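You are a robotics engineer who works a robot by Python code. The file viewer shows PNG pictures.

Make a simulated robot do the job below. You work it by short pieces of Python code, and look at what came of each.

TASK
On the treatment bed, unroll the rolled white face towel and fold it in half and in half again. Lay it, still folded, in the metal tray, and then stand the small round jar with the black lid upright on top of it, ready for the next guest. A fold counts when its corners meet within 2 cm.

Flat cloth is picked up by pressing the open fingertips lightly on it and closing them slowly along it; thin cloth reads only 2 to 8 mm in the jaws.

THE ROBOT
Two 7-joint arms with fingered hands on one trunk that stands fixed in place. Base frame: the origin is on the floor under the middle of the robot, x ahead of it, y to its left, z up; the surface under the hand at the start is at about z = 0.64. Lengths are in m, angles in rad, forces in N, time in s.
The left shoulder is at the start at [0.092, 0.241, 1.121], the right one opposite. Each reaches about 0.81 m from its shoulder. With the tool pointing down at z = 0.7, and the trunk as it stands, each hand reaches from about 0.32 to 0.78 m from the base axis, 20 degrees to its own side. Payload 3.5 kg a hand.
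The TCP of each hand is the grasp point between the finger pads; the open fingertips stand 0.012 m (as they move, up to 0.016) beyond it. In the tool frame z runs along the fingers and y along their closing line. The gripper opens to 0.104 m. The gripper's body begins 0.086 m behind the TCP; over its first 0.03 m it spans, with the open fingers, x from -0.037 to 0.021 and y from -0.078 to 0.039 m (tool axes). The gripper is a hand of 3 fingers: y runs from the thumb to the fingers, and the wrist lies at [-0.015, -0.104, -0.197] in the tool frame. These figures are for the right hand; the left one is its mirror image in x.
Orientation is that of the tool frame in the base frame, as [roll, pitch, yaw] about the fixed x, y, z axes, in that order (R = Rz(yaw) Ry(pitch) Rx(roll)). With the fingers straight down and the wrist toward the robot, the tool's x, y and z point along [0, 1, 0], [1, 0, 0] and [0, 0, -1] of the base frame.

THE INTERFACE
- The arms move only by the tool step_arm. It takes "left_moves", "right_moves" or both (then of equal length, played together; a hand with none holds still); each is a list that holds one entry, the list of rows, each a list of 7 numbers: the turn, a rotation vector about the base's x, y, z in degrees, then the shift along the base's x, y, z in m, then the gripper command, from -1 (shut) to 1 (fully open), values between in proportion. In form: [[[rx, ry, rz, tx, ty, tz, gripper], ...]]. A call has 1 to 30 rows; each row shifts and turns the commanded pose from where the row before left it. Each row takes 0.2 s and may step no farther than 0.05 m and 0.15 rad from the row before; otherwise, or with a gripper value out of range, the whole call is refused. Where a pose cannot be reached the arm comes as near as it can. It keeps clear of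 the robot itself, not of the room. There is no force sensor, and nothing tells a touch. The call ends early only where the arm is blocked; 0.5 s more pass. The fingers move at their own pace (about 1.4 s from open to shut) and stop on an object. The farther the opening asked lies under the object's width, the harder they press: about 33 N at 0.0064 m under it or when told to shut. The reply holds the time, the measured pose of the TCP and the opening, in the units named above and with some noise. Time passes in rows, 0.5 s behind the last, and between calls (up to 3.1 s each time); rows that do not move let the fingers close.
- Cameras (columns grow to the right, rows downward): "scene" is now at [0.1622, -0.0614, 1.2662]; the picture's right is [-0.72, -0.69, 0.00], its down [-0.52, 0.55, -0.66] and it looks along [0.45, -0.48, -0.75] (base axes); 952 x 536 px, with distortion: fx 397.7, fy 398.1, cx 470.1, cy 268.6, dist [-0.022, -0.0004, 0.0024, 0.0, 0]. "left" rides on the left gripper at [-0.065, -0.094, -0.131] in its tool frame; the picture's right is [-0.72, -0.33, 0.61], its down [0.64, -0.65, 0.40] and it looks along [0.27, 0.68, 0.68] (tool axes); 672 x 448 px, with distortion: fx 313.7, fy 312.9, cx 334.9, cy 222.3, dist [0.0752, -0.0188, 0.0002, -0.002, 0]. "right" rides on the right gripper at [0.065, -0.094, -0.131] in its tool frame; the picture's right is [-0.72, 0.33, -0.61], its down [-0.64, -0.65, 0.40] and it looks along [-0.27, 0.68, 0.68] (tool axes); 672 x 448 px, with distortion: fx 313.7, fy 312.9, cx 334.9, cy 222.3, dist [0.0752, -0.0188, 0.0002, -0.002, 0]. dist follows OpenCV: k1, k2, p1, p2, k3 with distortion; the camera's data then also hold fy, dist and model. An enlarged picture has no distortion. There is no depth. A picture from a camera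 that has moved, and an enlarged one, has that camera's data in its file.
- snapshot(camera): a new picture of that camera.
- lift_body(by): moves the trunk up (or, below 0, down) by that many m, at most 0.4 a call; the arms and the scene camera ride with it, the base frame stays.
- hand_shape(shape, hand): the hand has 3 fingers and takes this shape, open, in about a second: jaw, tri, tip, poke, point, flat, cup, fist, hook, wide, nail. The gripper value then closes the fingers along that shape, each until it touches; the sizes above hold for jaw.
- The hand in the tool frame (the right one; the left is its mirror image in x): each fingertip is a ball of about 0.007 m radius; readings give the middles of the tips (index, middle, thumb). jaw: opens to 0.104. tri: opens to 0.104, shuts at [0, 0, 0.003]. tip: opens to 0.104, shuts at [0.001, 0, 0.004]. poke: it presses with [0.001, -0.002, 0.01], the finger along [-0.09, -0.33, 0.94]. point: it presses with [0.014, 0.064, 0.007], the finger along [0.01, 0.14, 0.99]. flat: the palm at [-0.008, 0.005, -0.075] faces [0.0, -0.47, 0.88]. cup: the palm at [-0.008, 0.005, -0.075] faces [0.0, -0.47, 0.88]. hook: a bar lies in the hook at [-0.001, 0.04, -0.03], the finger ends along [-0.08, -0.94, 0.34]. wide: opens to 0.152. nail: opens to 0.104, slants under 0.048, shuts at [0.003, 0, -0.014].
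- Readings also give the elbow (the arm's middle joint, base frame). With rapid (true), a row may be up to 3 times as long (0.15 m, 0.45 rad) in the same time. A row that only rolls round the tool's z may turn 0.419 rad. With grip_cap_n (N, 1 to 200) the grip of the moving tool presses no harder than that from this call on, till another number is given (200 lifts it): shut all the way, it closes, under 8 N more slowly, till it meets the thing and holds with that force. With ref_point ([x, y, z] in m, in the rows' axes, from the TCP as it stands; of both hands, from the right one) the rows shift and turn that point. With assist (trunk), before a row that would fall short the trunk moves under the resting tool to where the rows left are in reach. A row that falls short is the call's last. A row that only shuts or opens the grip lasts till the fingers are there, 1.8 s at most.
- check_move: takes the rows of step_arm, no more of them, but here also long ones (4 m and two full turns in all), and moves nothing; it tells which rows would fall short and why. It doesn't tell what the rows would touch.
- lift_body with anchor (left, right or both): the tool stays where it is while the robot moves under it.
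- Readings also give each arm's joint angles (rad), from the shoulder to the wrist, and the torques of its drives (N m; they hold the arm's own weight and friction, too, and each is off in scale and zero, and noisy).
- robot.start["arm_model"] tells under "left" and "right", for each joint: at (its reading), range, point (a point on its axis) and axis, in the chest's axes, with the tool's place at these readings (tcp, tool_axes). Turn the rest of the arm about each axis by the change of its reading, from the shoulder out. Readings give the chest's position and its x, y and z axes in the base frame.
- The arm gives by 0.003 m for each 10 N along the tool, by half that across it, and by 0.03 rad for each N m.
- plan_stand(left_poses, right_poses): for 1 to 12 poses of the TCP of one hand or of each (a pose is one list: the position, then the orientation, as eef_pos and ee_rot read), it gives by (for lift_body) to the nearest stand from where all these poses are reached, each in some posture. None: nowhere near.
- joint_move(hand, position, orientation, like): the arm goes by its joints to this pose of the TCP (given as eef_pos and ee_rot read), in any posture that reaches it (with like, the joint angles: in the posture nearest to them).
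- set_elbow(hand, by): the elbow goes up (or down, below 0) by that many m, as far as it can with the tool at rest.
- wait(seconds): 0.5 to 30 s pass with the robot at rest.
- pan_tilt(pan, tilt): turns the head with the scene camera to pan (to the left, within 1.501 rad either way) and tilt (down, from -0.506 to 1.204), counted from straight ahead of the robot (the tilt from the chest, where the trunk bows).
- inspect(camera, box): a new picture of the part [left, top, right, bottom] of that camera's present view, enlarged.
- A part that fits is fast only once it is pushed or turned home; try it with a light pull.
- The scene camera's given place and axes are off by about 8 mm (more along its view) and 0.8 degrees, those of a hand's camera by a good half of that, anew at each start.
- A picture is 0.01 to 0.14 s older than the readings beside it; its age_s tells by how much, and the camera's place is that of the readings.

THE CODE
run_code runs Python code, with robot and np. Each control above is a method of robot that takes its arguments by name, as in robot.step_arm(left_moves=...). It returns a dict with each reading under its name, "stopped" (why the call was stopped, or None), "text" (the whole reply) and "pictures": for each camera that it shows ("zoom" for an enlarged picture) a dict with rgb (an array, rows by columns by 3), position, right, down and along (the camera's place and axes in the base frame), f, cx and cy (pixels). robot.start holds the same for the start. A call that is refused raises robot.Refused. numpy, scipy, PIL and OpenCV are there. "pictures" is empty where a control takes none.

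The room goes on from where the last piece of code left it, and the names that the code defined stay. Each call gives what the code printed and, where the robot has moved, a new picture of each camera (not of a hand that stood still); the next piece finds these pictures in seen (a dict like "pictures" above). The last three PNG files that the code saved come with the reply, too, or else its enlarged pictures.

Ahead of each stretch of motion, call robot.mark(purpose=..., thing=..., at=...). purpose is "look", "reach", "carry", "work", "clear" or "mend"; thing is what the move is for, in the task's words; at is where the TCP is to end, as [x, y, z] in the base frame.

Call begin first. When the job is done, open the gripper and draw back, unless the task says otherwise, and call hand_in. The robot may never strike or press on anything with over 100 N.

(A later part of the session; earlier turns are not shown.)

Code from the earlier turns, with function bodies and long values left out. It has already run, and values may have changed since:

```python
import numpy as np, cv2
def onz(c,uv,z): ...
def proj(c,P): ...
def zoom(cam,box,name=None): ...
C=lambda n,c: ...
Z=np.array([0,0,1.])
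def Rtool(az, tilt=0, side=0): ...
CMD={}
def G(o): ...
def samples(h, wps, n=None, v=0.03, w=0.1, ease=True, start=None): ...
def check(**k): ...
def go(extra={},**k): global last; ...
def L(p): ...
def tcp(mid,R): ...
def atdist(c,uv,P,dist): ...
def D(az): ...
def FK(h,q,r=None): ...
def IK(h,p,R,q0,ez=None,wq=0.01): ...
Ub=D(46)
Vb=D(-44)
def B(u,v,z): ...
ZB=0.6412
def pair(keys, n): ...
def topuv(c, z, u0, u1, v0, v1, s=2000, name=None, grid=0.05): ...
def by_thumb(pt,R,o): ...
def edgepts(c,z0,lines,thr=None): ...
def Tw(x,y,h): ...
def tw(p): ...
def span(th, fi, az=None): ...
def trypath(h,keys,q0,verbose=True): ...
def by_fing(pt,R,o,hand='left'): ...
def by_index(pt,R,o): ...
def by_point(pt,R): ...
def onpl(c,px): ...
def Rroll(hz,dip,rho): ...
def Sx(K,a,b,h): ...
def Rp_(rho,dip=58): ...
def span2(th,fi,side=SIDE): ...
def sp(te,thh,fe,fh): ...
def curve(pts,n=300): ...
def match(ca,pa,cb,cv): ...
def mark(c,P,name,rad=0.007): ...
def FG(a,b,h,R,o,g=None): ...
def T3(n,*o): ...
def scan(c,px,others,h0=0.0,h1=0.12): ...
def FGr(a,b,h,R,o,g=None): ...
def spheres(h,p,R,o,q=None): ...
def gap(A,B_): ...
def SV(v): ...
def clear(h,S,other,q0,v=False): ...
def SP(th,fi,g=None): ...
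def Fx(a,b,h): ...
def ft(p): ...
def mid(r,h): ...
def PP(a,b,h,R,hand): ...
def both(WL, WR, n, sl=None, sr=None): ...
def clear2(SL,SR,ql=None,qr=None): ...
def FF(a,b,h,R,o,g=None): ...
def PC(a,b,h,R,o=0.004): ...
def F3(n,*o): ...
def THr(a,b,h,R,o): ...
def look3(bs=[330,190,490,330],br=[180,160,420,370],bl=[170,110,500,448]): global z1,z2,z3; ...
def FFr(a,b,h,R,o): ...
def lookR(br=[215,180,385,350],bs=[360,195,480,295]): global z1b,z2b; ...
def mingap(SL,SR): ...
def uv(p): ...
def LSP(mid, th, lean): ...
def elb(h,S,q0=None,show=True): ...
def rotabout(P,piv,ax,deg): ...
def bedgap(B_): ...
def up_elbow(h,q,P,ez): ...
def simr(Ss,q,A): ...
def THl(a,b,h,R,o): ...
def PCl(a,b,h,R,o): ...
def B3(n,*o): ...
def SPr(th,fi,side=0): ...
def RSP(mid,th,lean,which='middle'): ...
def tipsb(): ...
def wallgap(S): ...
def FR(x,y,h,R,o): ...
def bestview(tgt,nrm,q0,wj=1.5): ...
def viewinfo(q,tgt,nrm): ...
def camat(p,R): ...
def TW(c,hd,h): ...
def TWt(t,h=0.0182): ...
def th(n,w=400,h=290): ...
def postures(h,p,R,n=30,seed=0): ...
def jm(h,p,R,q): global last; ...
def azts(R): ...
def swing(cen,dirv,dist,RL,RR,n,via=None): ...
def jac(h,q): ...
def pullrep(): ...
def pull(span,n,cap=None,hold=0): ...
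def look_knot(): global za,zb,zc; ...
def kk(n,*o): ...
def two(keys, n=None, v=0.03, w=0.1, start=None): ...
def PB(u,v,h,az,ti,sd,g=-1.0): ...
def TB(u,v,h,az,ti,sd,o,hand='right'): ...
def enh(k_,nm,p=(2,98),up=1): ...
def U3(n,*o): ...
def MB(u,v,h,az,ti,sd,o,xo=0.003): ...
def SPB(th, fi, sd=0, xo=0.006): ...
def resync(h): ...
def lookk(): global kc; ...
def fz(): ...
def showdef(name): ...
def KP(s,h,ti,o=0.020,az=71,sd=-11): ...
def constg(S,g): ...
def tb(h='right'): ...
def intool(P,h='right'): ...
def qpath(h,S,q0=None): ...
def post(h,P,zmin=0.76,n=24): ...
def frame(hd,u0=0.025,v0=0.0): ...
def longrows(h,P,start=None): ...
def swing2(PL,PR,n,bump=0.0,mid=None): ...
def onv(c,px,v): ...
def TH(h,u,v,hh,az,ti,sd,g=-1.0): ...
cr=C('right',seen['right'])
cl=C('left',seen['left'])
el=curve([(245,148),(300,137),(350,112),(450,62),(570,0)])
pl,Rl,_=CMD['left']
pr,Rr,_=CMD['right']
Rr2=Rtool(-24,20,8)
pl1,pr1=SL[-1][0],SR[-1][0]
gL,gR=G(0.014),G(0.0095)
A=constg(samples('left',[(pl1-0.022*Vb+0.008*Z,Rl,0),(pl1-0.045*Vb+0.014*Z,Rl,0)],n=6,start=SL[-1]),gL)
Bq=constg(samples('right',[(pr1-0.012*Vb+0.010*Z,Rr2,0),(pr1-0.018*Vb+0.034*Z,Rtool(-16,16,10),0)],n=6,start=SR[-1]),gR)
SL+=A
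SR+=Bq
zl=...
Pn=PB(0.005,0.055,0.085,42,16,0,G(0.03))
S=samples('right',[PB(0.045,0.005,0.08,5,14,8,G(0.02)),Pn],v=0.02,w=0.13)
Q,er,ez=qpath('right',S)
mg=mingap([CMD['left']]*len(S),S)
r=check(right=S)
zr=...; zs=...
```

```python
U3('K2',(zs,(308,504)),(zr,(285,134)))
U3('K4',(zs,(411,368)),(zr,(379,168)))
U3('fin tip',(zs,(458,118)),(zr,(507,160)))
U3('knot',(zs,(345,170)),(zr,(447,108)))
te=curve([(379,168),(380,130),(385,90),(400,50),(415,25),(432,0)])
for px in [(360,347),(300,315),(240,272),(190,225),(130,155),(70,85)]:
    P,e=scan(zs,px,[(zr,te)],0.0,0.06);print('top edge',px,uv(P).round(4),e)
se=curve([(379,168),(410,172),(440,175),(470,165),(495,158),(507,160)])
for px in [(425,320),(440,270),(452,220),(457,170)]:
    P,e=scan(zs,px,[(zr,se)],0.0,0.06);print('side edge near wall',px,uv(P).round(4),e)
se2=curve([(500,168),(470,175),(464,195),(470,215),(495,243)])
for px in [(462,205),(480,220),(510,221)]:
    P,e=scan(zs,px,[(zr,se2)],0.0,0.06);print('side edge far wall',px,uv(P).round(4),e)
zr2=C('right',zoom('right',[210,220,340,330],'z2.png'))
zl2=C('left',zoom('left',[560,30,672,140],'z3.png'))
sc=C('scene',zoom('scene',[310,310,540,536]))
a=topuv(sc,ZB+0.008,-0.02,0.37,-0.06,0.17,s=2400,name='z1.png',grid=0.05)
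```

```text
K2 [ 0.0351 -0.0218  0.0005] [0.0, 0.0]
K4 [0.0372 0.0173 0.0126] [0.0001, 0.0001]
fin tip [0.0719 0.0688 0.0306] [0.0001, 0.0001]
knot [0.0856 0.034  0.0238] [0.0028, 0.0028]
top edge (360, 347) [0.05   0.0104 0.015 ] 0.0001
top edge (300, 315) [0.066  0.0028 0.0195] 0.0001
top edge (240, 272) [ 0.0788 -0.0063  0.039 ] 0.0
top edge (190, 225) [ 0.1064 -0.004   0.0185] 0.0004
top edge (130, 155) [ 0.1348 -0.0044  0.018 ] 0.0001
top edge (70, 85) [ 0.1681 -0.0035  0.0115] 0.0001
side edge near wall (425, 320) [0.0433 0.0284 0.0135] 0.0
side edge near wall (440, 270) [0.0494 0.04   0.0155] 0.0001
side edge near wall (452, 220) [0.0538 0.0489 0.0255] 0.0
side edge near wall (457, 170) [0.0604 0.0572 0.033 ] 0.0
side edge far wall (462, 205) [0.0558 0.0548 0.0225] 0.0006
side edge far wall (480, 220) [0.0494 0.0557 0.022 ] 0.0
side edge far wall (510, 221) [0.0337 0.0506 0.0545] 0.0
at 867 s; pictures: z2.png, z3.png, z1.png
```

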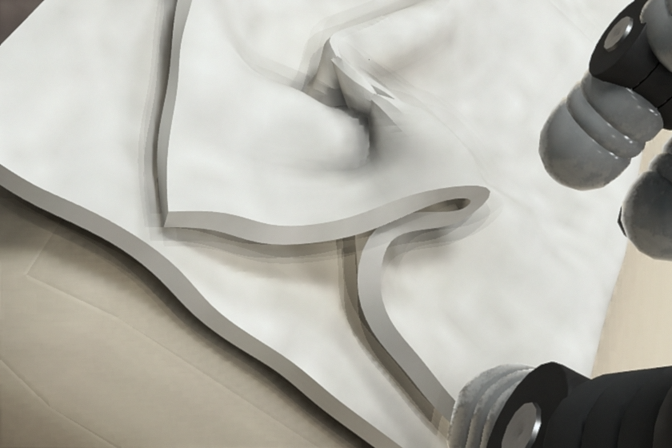

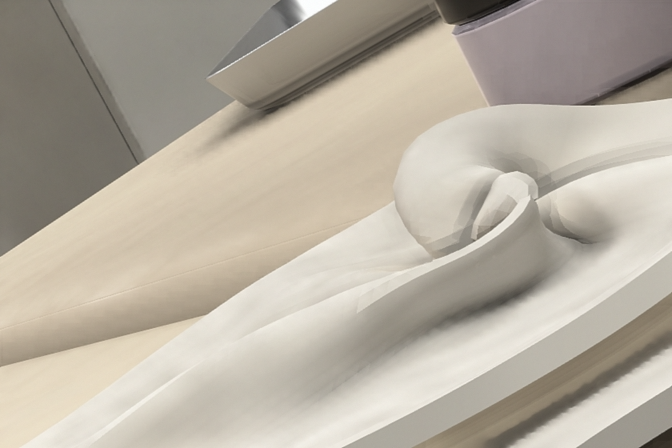

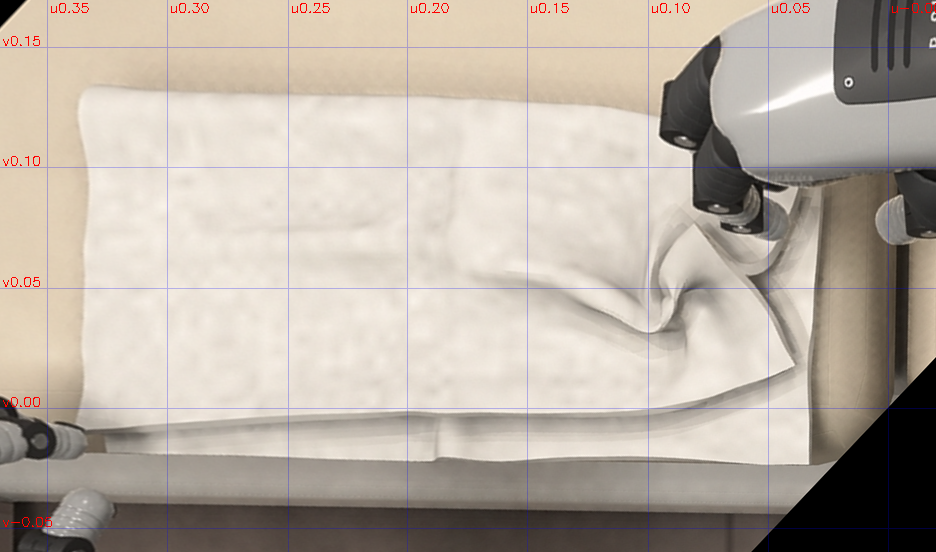

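```python
rl=curve([(130,440),(230,370),(300,325),(360,293),(410,272),(450,255),(500,225),(528,195)])
for px in [(262,20),(280,65),(290,105),(296,145),(310,178)]:
    P,e=scan(zs,px,[(zl2,rl)],0.008,0.045);print('ridge',px,uv(P).round(4),e,proj(zr2,P).round(0),proj(zl2,P).round(0))
U3('ridge end',(zs,(315,181)),(zr2,(332,40)))
U3('nub',(zs,(350,165)),(zl2,(515,180)))
zk=C('scene',zoom('scene',[425,425,495,485]));enh(zk,'z1.png',(1,99))
cr=C('right',robot.snapshot(camera='right')['pictures']['right'])
be=curve([(0,178),(70,212),(130,245),(175,282),(215,328),(300,385),(400,446)])
for px in [(400,405),(450,360),(520,300),(600,232)]:
    P,e=scan(zs,px,[(zr2,be)],-0.005,0.02);print('bottom side edge',px,uv(P).round(4),e)
for px in [(372,290),(385,330),(415,370),(445,410)]: print('top side edge',[uv(onz(zr2,px,ZB+h)).round(4) for h in (0.009,0.014)])
zr3=C('right',zoom('right',[250,190,380,360],'z2.png'))
```

```text
ridge (262, 20) [0.1415 0.0511 0.017 ] 0.0001 [[441.  -9.]] [[165. 416.]]
ridge (280, 65) [0.1251 0.0449 0.0195] 0.0002 [[415.   7.]] [[265. 346.]]
ridge (290, 105) [0.1132 0.0389 0.02  ] 0.0001 [[385.  19.]] [[353. 297.]]
ridge (296, 145) [0.1031 0.0327 0.019 ] 0.0001 [[350.  31.]] [[441. 259.]]
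ridge (310, 178) [0.0923 0.0289 0.0205] 0.0002 [[328.  45.]] [[519. 206.]]
ridge end [0.0889 0.028  0.0249] [0.0002, 0.0002]
nub [0.0851 0.038  0.0229] [0.0014, 0.0014]
bottom side edge (400, 405) [0.0356 0.0117 0.0015] 0.0001
bottom side edge (450, 360) [0.0346 0.0298 0.0005] 0.0
bottom side edge (520, 300) [ 0.0327  0.0558 -0.001 ] 0.0001
bottom side edge (600, 232) [0.0284 0.0845 0.0045] 0.005
top side edge [array([0.0531, 0.0616, 0.009 ]), array([0.0482, 0.0591, 0.014 ])]
top side edge [array([0.0463, 0.0669, 0.009 ]), array([0.0416, 0.0643, 0.014 ])]
top side edge [array([0.0422, 0.0756, 0.009 ]), array([0.0376, 0.0728, 0.014 ])]
top side edge [array([0.038 , 0.0843, 0.009 ]), array([0.0335, 0.0813, 0.014 ])]
at 867 s; pictures: z1.png, z2.png
```

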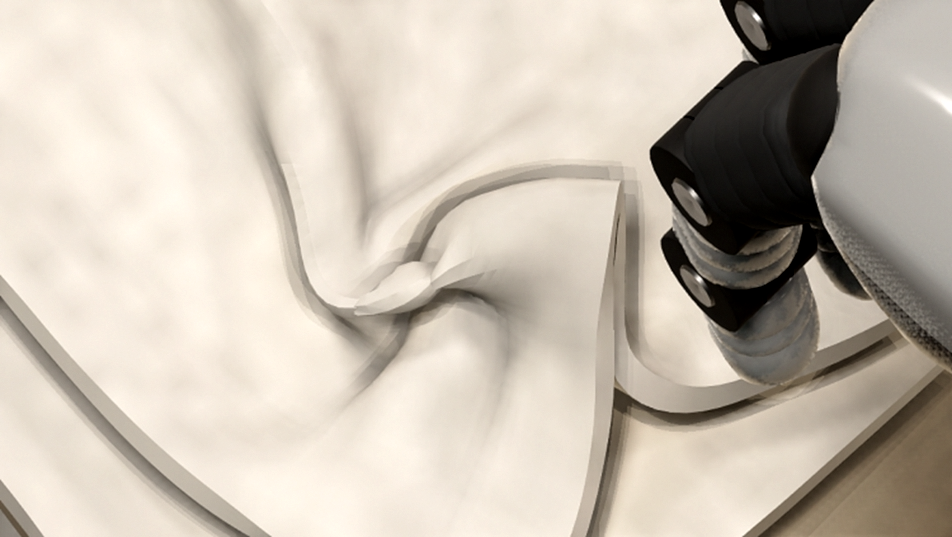

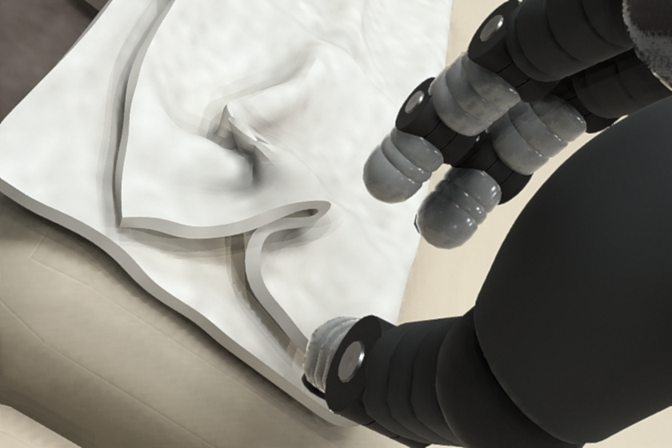

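```python
def FB(u,v,h,az,ti,sd,o):
    # right hand placed by the middle between its two fingertips
    R=Rtool(az,ti,sd);return (B(u,v,ZB+h)-R@np.array([-0.0025,o/2+0.007,0.0038]),R,G(o))
def MBL(u,v,h,az,ti,sd,o): return MB(u,v,h,az,ti,sd,o,xo=0.001)
PRa=FB(0.031,0.044,0.026,46,15,0,0.028)
PLa=MBL(0.110,0.037,0.036,-54,2,0,0.022)
SL=constg(samples('left',[MBL(0.22,0.0,0.065,-50,20,-6,0.022),MBL(0.125,0.033,0.058,-54,5,0,0.022),PLa],v=0.022),G(0.022))
SR=constg(samples('right',[FB(0.026,0.046,0.05,45,15,0,0.028),PRa],n=len(SL)),G(0.028))
print(len(SL));mg=mingap(SL,SR);elb('left',SL);elb('right',SR);r=check(left=SL,right=SR)
if 'every row' in r['text'] and mg>0.008:
    robot.mark(purpose='mend',thing='white face towel: bring the top corner onto the lower one',at=[float(x) for x in PLa[0]])
    go(left=SL,right=SR);tb('left');tb('right')
    zs=C('scene',zoom('scene',[410,420,530,536],'z1.png'))
    zr=C('right',zoom('right',[190,170,390,370],'z2.png'))
    zl=C('left',zoom('left',[260,200,460,380],'z3.png'))
```

```text
14
gap 0.035 jar 0.069
left elbow min z 0.801 end [0.292 0.371 0.801] wrist min z 0.766 q [ 0.87  0.52 -0.85  1.99  0.76 -1.23  0.06] err 0.0000
right elbow min z 0.977 end [ 0.402 -0.37   0.977] wrist min z 0.829 q [ 1.79  0.51 -2.27  2.23 -0.1  -0.92  1.74] err 0.0000
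every row is in reach
left fingertips at the last pose, as now bent (base frame): [[0.512, 0.041, 0.678], [0.525, 0.051, 0.678], [0.499, 0.069, 0.678]]
right fingertips at the last pose, as now bent (base frame): [[0.451, 0.001, 0.666], [0.463, -0.011, 0.666], [0.425, -0.034, 0.655]]
left pos [0.5075 0.0555 0.6828] err mm [ 0.4 -0.4  2.1] rot err [0.1 0.  0.1] open 0.0215 
   q [0.939, 0.555, -0.925, 1.986, 0.778, -1.185, 0.117] tau [8.92, 1.37, 5.7, 3.38, 0.19, 0.74, -0.26] elbow [0.3038, 0.3808, 0.8123]
right pos [ 0.4387 -0.019   0.6652] err mm [-2.9 -0.2 -0.2] rot err [ 0.1 -0.1 -0.2] open 0.0295 
   q [1.73, 0.552, -2.21, 2.241, -0.089, -0.923, 1.665] tau [10.52, -0.42, 5.14, 2.16, -0.55, -0.05, 0.09] elbow [0.3974, -0.3789, 0.9622]
t 870.4 stopped None chest [0.1121, -0.0004, 1.0281] []
[array([0.1004, 0.0541, 0.0381]), array([0.1167, 0.0563, 0.0382]), array([0.1121, 0.0194, 0.0374])]
[array([0.029 , 0.0337, 0.025 ]), array([0.0289, 0.0508, 0.0255]), array([-0.0126,  0.0398,  0.016 ])]
at 870 s; pictures: scene, right, left, z1.png, z2.png, z3.png
```

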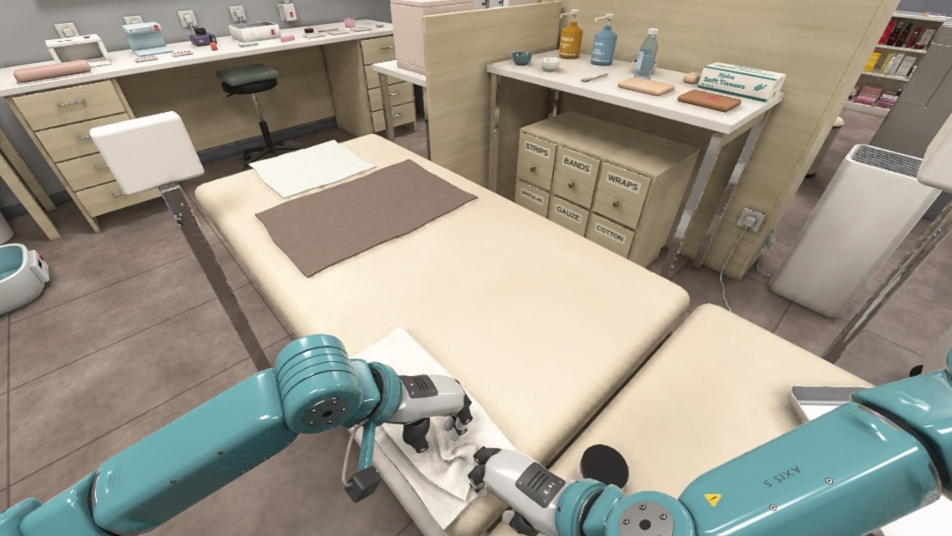

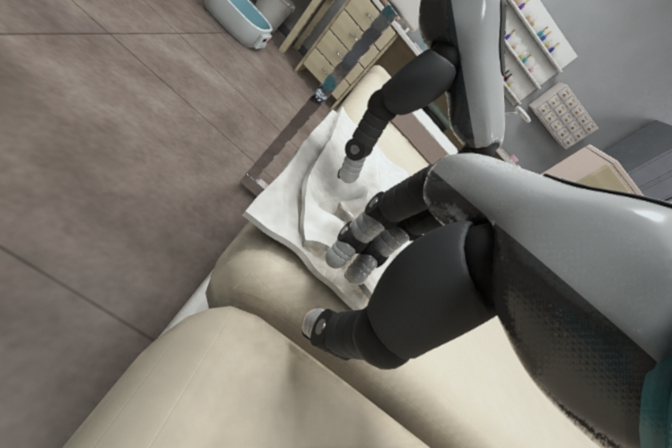

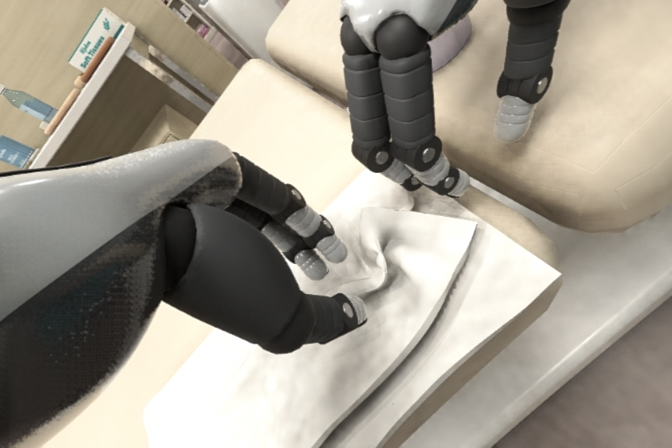

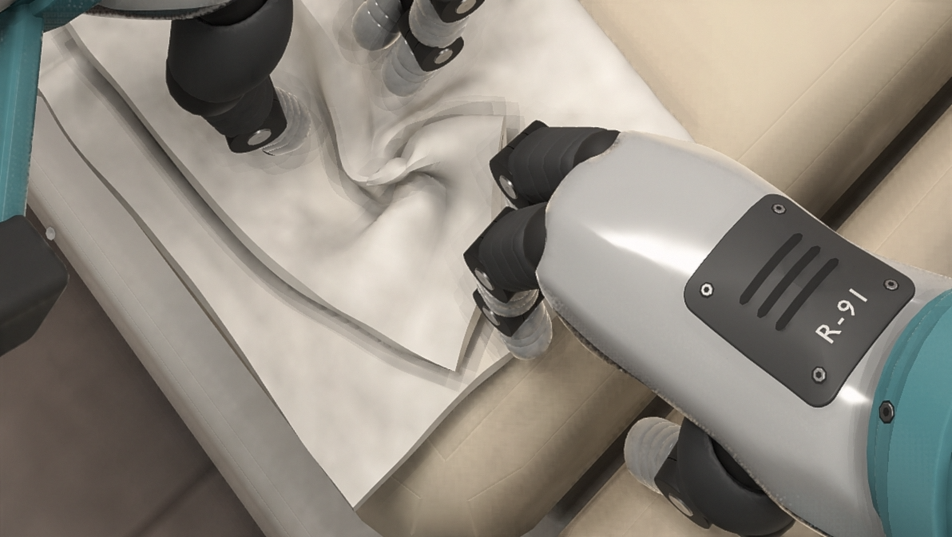

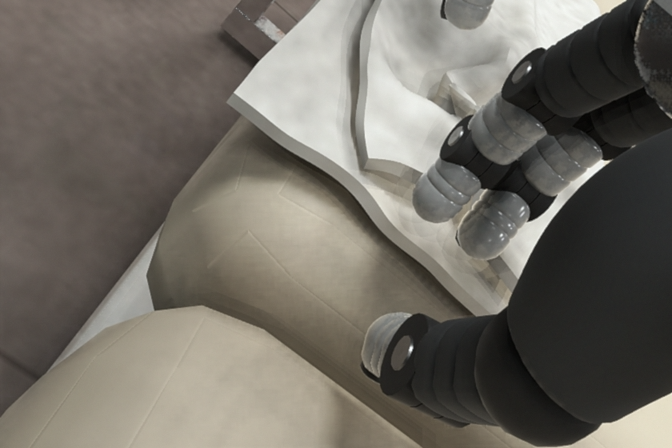

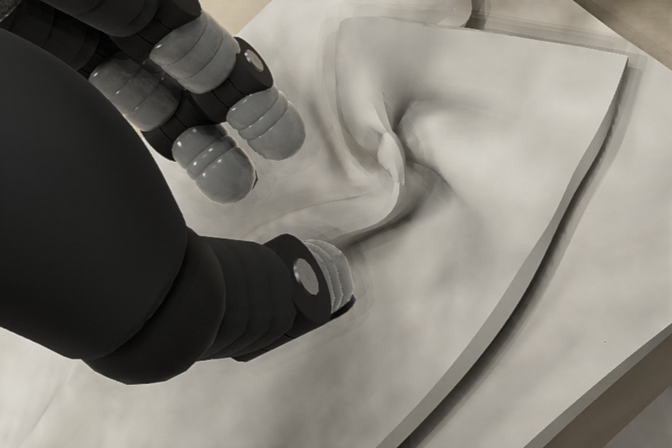

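```python
PRb=FB(0.0392,0.0455,0.0088,46,15,0,0.028)
PLb=MBL(0.112,0.0385,0.0168,-56,1,0,0.022)
SR=constg(samples('right',[FB(0.0375,0.0455,0.017,46,15,0,0.028),PRb],n=6),G(0.028))
SL=constg(samples('left',[PLb],n=6),G(0.022))
SL+=[(PLb[0],PLb[1],-1.0)]*4;SR+=[SR[-1]]*4
robot.mark(purpose='mend',thing='white face towel: bring the top corner onto the lower one',at=[float(x) for x in PLb[0]])
go(left=SL,right=SR,extra=dict(grip_cap_n=4));tb('left');tb('right')
zs=C('scene',zoom('scene',[410,420,530,536],'z1.png'))
zr=C('right',zoom('right',[190,130,390,330],'z2.png'))
zl=C('left',zoom('left',[270,180,500,380],'z3.png'))
```

```text
left pos [0.5096 0.0559 0.6625] err mm [-0.  -0.4  1. ] rot err [ 0.1 -0.2  0.3] open 0.0001 
   q [0.934, 0.548, -0.946, 1.925, 0.796, -1.147, 0.052] tau [9.35, 1.62, 5.68, 3.57, 0.2, 0.54, -0.26] elbow [0.3002, 0.377, 0.8101]
right pos [ 0.4465 -0.0123  0.6572] err mm [-1.9  1.7  9. ] rot err [-0.   0.   0.1] open 0.0286 
   q [1.73, 0.52, -2.211, 2.189, -0.082, -0.895, 1.679] tau [3.89, -1.07, -1.1, -0.96, 1.13, 0.32, -0.11] elbow [0.3992, -0.3737, 0.9588]
t 873.4 stopped None chest [0.112, -0.0005, 1.028] []
[array([0.1024, 0.0431, 0.0168]), array([0.1203, 0.0459, 0.0162]), array([0.1125, 0.0288, 0.0167])]
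[array([0.0392, 0.0346, 0.0169]), array([0.0392, 0.0517, 0.0174]), array([-0.0013,  0.0402,  0.0081])]
at 873 s; pictures: scene, right, left, z1.png, z2.png, z3.png
```

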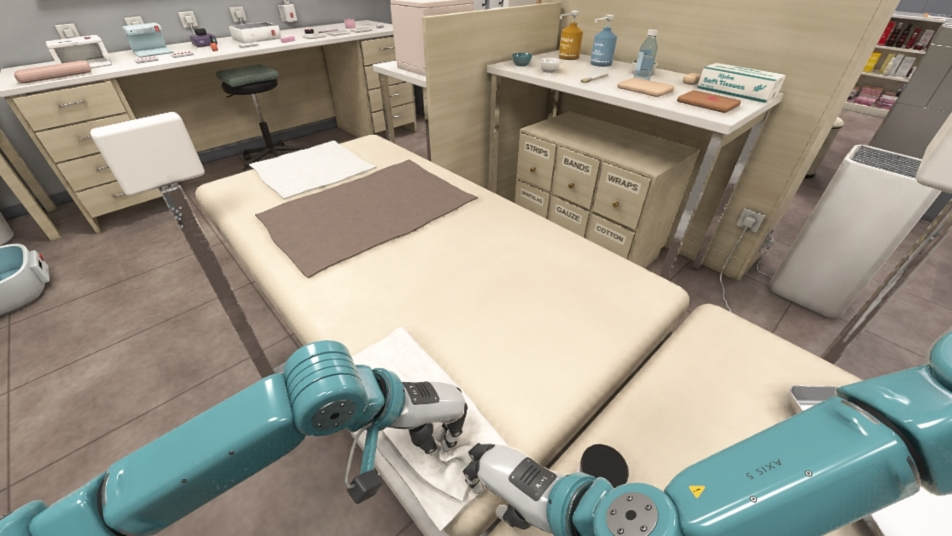

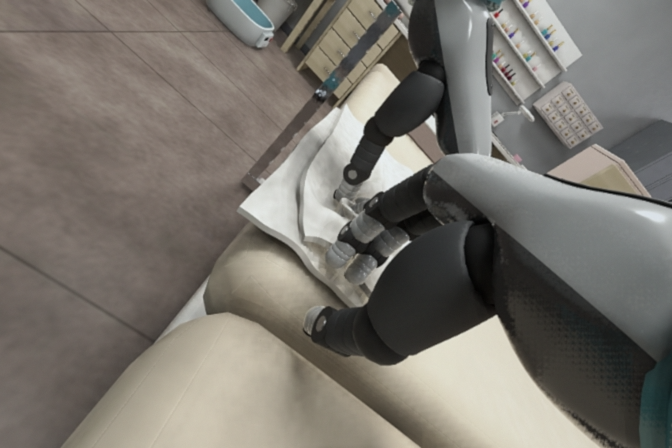

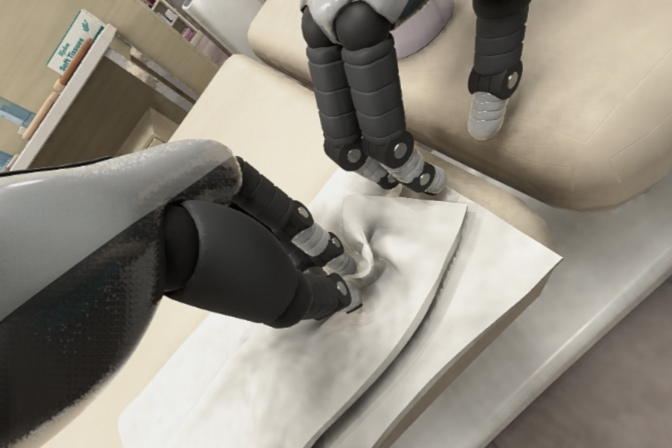

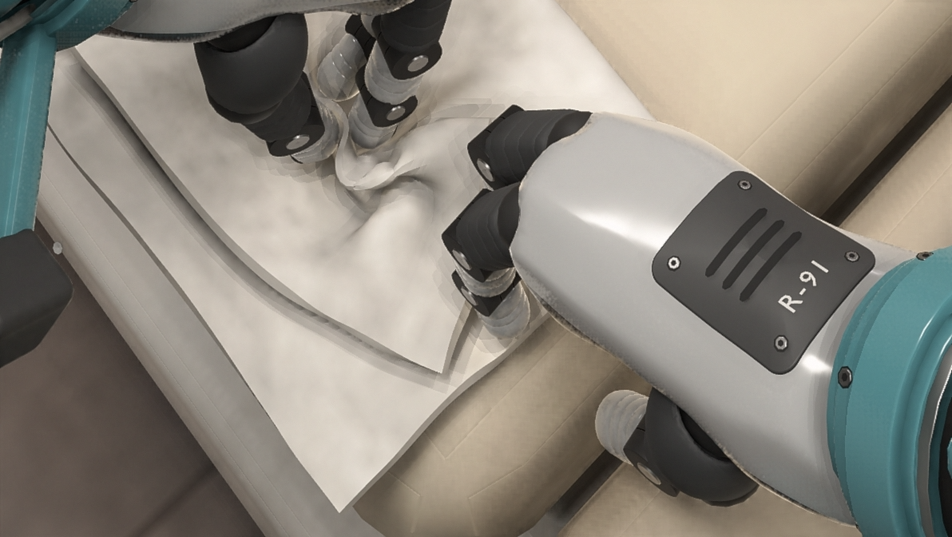

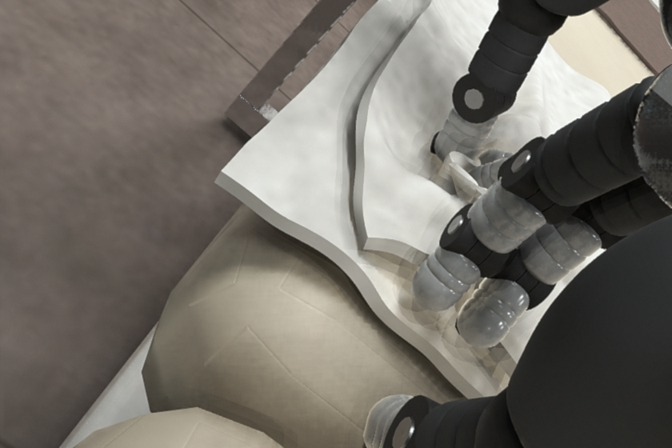

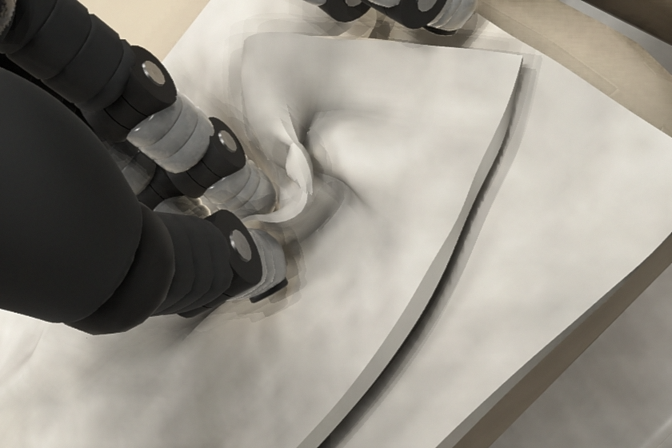

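```python
PRb=FB(0.0385,0.0460,0.0090,46,4,0,0.012)
SR=constg(samples('right',[FB(0.0385,0.0458,0.016,46,9,0,0.016),PRb],n=6),G(0.012))
robot.mark(purpose='mend',thing='white face towel: pin the lower ply',at=[float(x) for x in PRb[0]])
go(right=SR);tb('right')
zs=C('scene',zoom('scene',[410,420,530,536],'z1.png'))
zr=C('right',zoom('right',[210,150,410,350],'z2.png'))
zl=C('left',zoom('left',[300,130,530,330],'z3.png'))
```

```text
right pos [ 0.4508 -0.0098  0.6524] err mm [-3.  -0.8 -0.7] rot err [ 0.3 -0.3 -0.2] open 0.0135 
   q [1.861, 0.396, -2.231, 2.117, 0.274, -0.834, 1.597] tau [10.88, -0.03, 4.93, 1.21, -0.44, -0.02, 0.06] elbow [0.4157, -0.3376, 0.9959]
t 875.1 stopped None chest [0.1138, -0.0004, 1.0288] []
[array([0.0343, 0.0362, 0.0075]), array([0.0357, 0.0528, 0.0096]), array([0.0103, 0.0416, 0.0072])]
at 875 s; pictures: scene, right, z1.png, z2.png, z3.png
```

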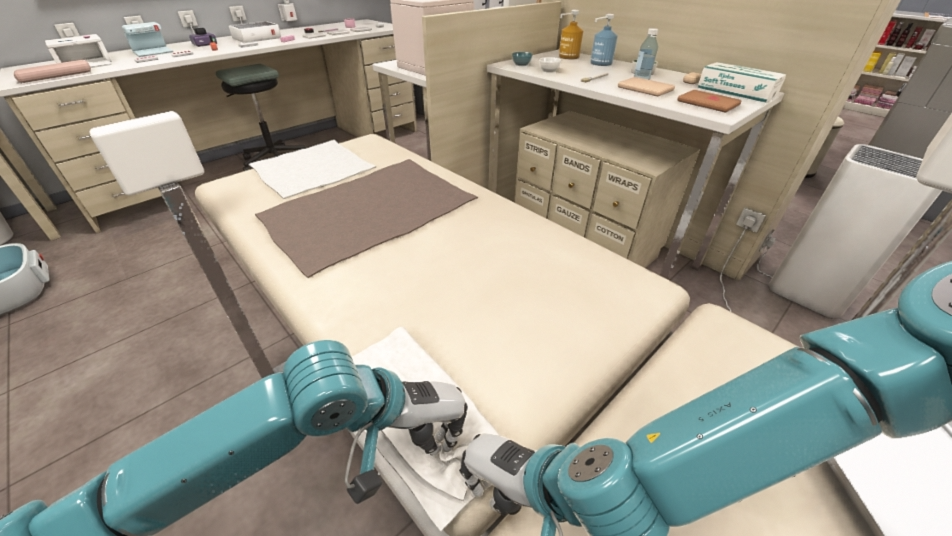

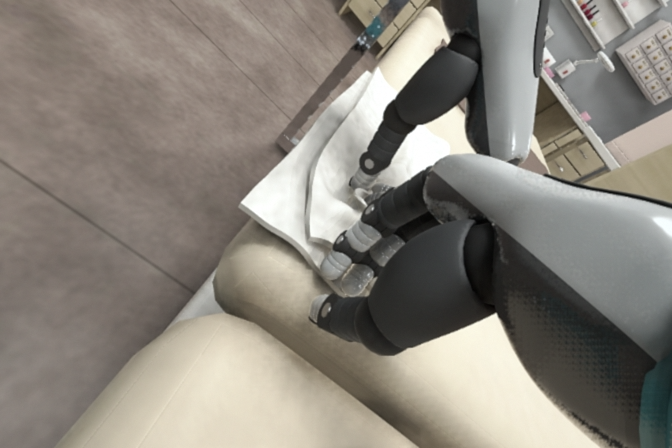

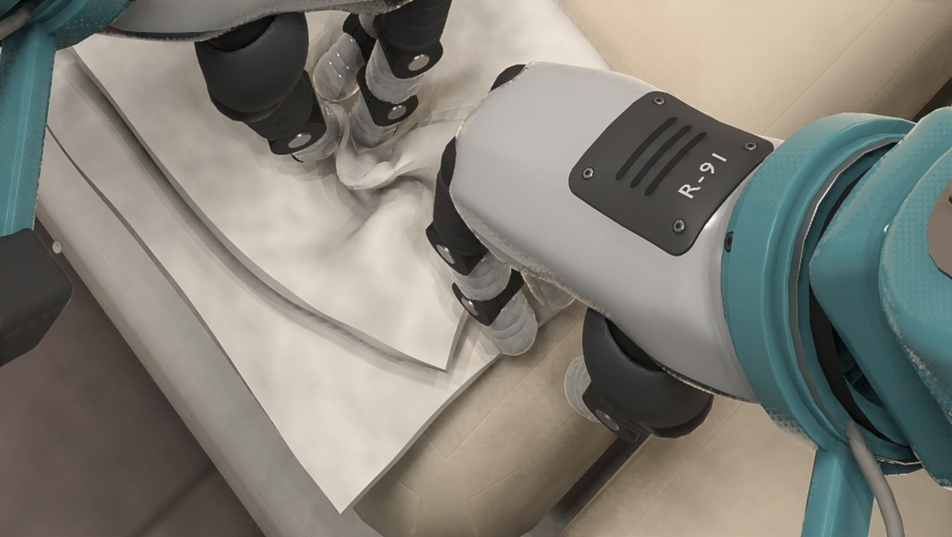

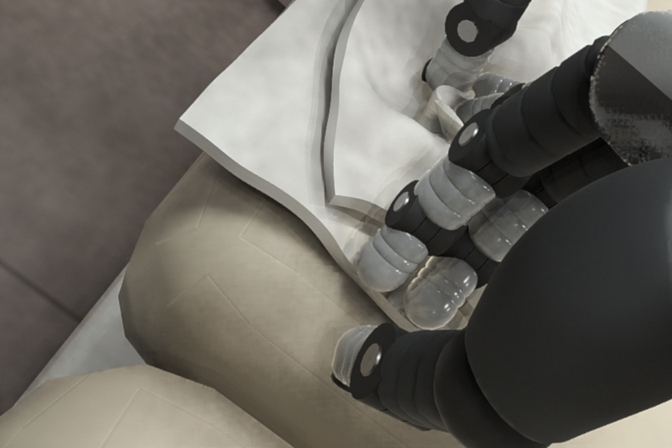

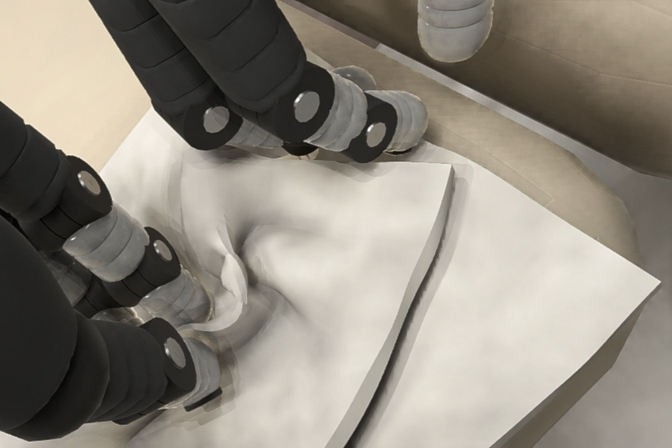

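```python
pl,Rl,_=CMD['left'];pr,Rr,gr=CMD['right']
SL=samples('left',[(pl+0.012*Z-0.003*Vb,Rl,-1.0),(pl+0.018*Z-0.020*Vb-0.002*Ub,Rl,-1.0)],v=0.005)
SR=[(pr-0.0008*Z,Rr,gr)]*len(SL)
robot.mark(purpose='mend',thing='white face towel: bring the top corner onto the lower one',at=[float(x) for x in SL[-1][0]])
go(left=SL,right=SR);tb('left');tb('right')
zs=C('scene',zoom('scene',[400,420,520,536],'z1.png'))
zr=C('right',zoom('right',[210,130,410,330],'z2.png'))
zl=C('left',zoom('left',[300,130,530,330],'z3.png'))
```

```text
left pos [0.4944 0.069  0.68  ] err mm [0.5 0.2 0.5] rot err [ 0.1 -0.1  0.3] open 0.0001 
   q [0.923, 0.607, -0.92, 2.033, 0.815, -1.19, 0.089] tau [9.09, 2.07, 5.76, 3.28, 0.26, 0.63, -0.31] elbow [0.2936, 0.3941, 0.8186]
right pos [ 0.4506 -0.0098  0.6523] err mm [-3.2 -0.8  0. ] rot err [ 0.4 -0.3 -0.2] open 0.013 
   q [1.857, 0.398, -2.229, 2.117, 0.271, -0.834, 1.599] tau [10.74, -0.48, 4.22, 0.95, -0.1, 0.0, 0.03] elbow [0.4175, -0.3336, 0.9961]
t 877.3 stopped None chest [0.1137, -0.0004, 1.0288] []
[array([0.1013, 0.023 , 0.0343]), array([0.12  , 0.0235, 0.0356]), array([0.1106, 0.009 , 0.0344])]
[array([0.0361, 0.0352, 0.0087]), array([0.0358, 0.0528, 0.0082]), array([0.0094, 0.0411, 0.0081])]
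at 877 s; pictures: scene, left, z1.png, z2.png, z3.png
```

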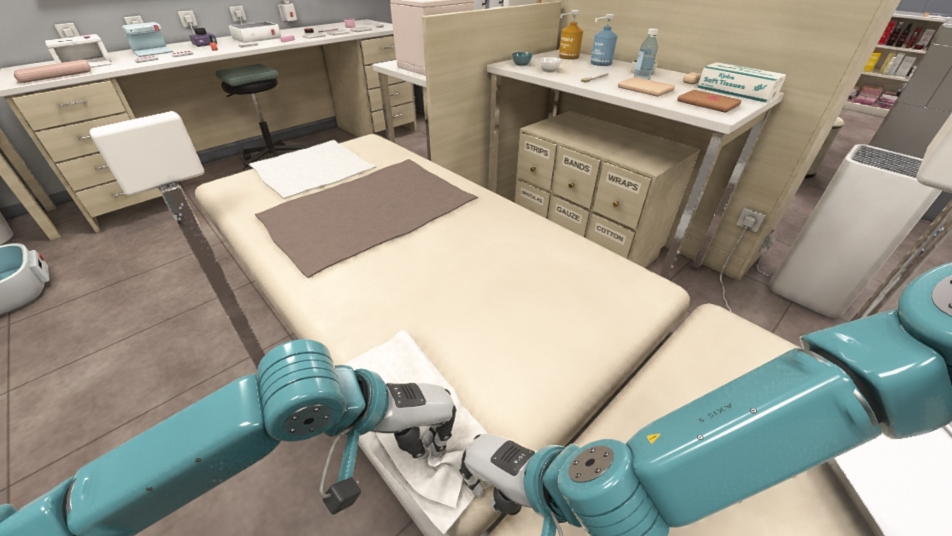

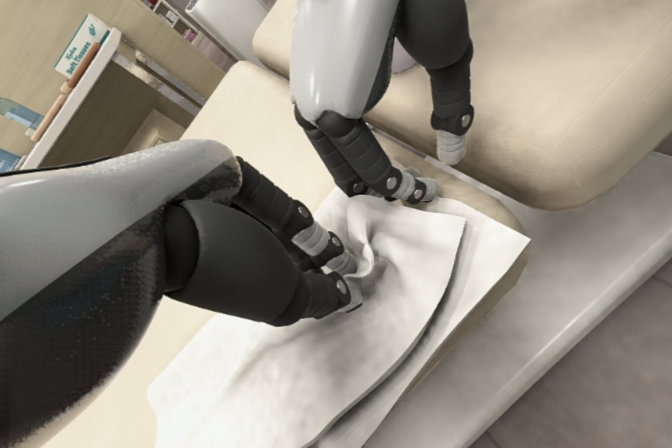

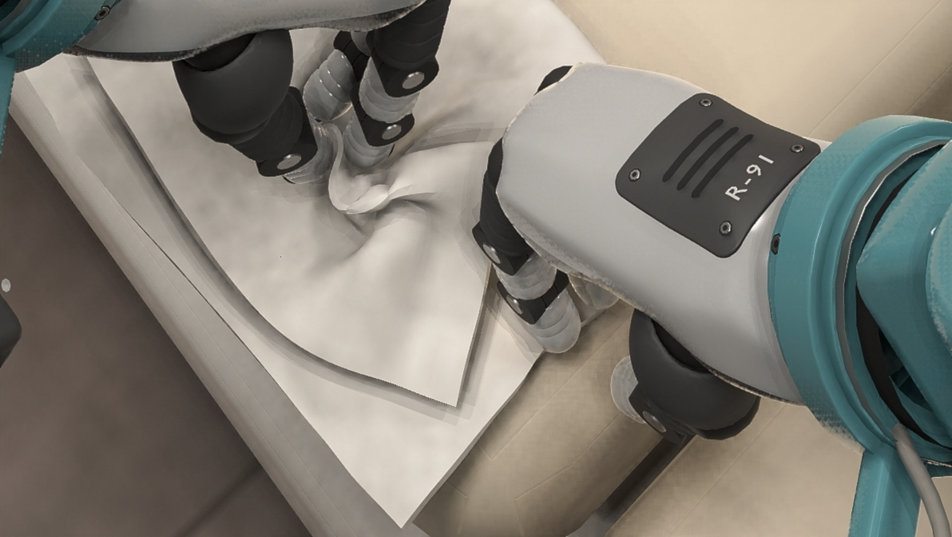

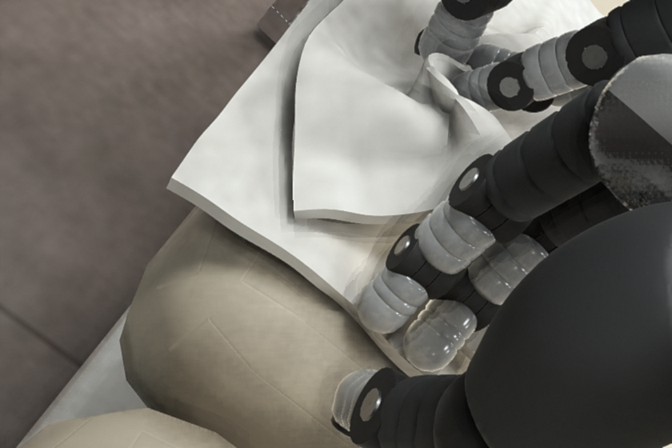

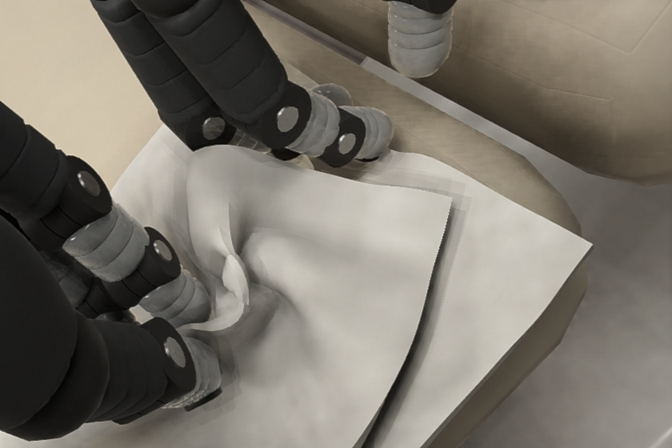

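```python
U3('K2',(zs,(401,527)),(zr,(170,180)),(zl,(592,243)))
U3('K4',(zs,(457,405)),(zr,(293,211)),(zl,(451,197)))
for px in [(320,440),(230,335),(130,215),(40,100)]: print('hem',uv(onz(zs,px,ZB+0.002)).round(4))
sc=C('scene',zoom('scene',[310,310,540,536]))
a=topuv(sc,ZB+0.008,-0.02,0.37,-0.06,0.17,s=2400,name='z1.png',grid=0.05)
zr2=C('right',zoom('right',[240,50,420,230],'z2.png'))
```

```text
K2 [ 0.0325 -0.0254 -0.0007] [0.0014, 0.0009, 0.0009]
K4 [0.0418 0.0025 0.009 ] [0.0018, 0.0012, 0.0011]
hem [ 0.061  -0.0278  0.002 ]
hem [ 0.0991 -0.0296  0.002 ]
hem [ 0.1462 -0.0312  0.002 ]
hem [ 0.1949 -0.0316  0.002 ]
at 877 s; pictures: z1.png, z2.png
```

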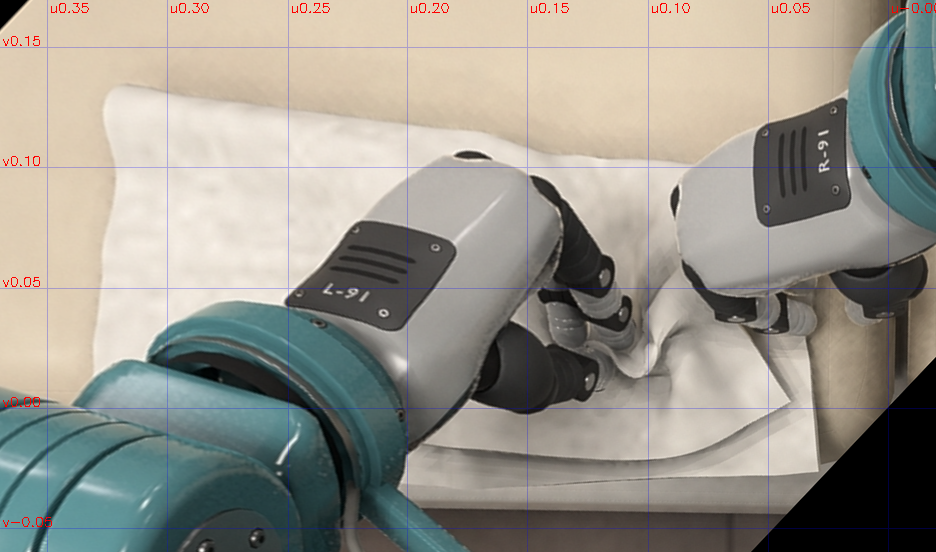

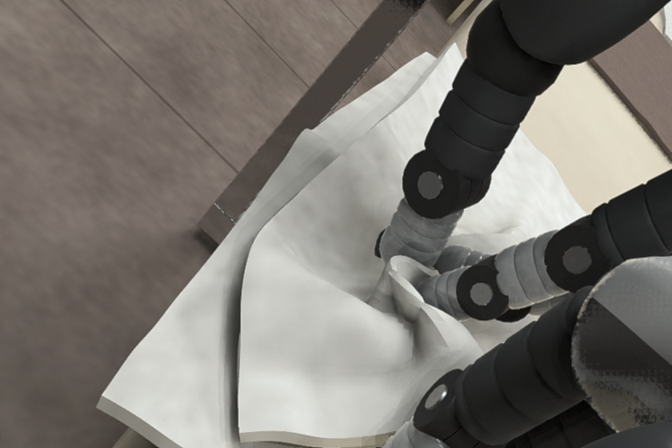

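```python
pl,Rl,_=CMD['left']
SL=samples('left',[(pl+0.036*Z+0.002*Vb+0.005*Ub,Rl,-1.0)],v=0.008)
mg=mingap(SL,[CMD['right']]*len(SL))
robot.mark(purpose='mend',thing='white face towel: bring the top corner onto the lower one',at=[float(x) for x in SL[-1][0]])
go(left=SL);tb('left')
zs=C('scene',zoom('scene',[380,400,540,536],'z1.png'))
zr=C('right',zoom('right',[210,70,430,330],'z2.png'))
zl=C('left',zoom('left',[280,130,530,380],'z3.png'))
```

```text
gap 0.022 jar 0.074
left pos [0.5009 0.0708 0.7166] err mm [ 2.1 -0.2  1.1] rot err [ 0.1 -0.1  0.3] open 0.0001 
   q [0.991, 0.607, -0.885, 2.072, 0.88, -1.272, 0.115] tau [9.99, 2.27, 6.28, 3.34, 0.25, 0.55, -0.32] elbow [0.3095, 0.3955, 0.8292]
t 878.8 stopped None chest [0.1137, -0.0004, 1.0288] []
[array([0.1071, 0.0265, 0.0709]), array([0.1258, 0.027 , 0.0722]), array([0.1161, 0.0131, 0.0712])]
at 879 s; pictures: scene, left, z1.png, z2.png, z3.png
```

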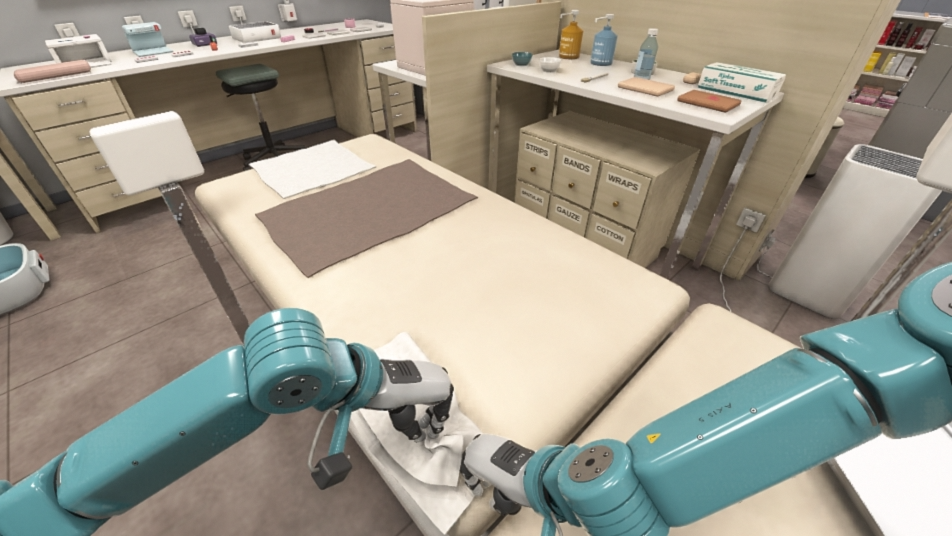

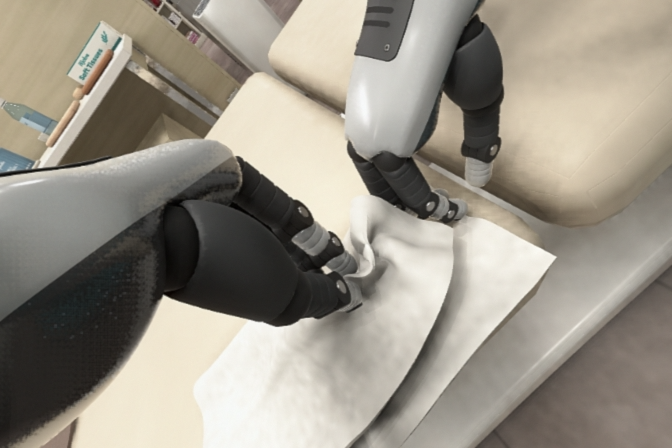

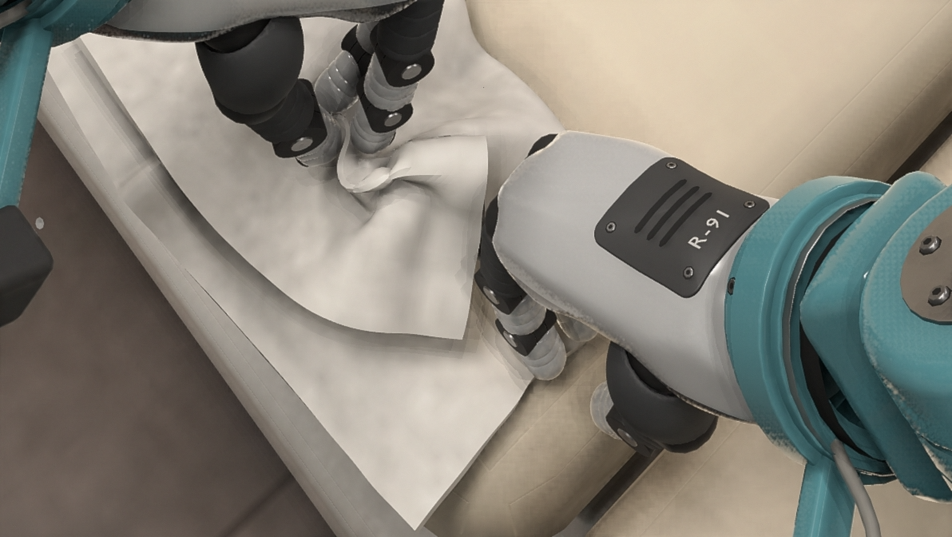

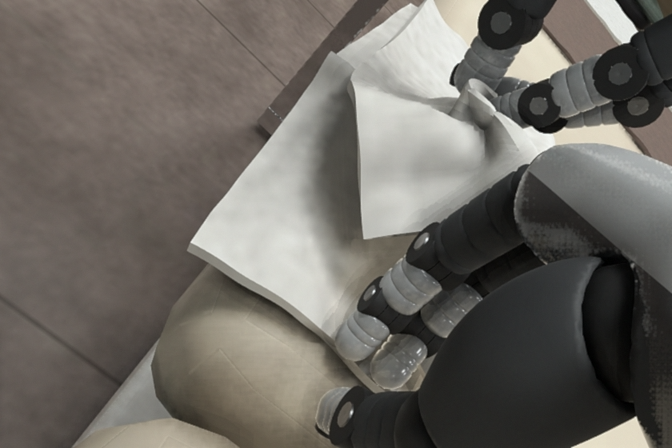

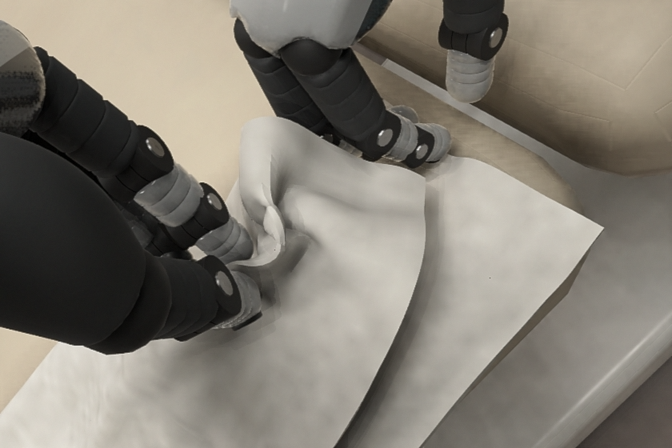

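```python
pl,Rl,_=CMD['left']
SL=samples('left',[(pl-0.018*Z-0.016*Vb-0.003*Ub,Rl,-1.0),(pl-0.047*Z-0.027*Vb-0.006*Ub,Rl,-1.0)],v=0.008)
robot.mark(purpose='mend',thing='white face towel: bring the top corner onto the lower one',at=[float(x) for x in SL[-1][0]])
go(left=SL);tb('left')
zs=C('scene',zoom('scene',[400,420,520,536],'z1.png'))
zr=C('right',zoom('right',[200,110,400,310],'z2.png'))
zl=C('left',zoom('left',[300,130,530,330],'z3.png'))
```

```text
left pos [0.4767 0.0847 0.6694] err mm [ 1.5 -0.7  0.9] rot err [ 0.1 -0.1  0.3] open 0.0001 
   q [0.855, 0.677, -0.909, 2.094, 0.799, -1.152, 0.087] tau [7.95, 2.96, 5.43, 3.47, 0.17, 0.5, -0.25] elbow [0.2725, 0.4118, 0.8179]
t 881.2 stopped None chest [0.1137, -0.0005, 1.0288] []
[array([ 0.1003, -0.0006,  0.0237]), array([ 0.119 , -0.0001,  0.025 ]), array([ 0.1093, -0.0139,  0.024 ])]
at 881 s; pictures: scene, left, z1.png, z2.png, z3.png
```

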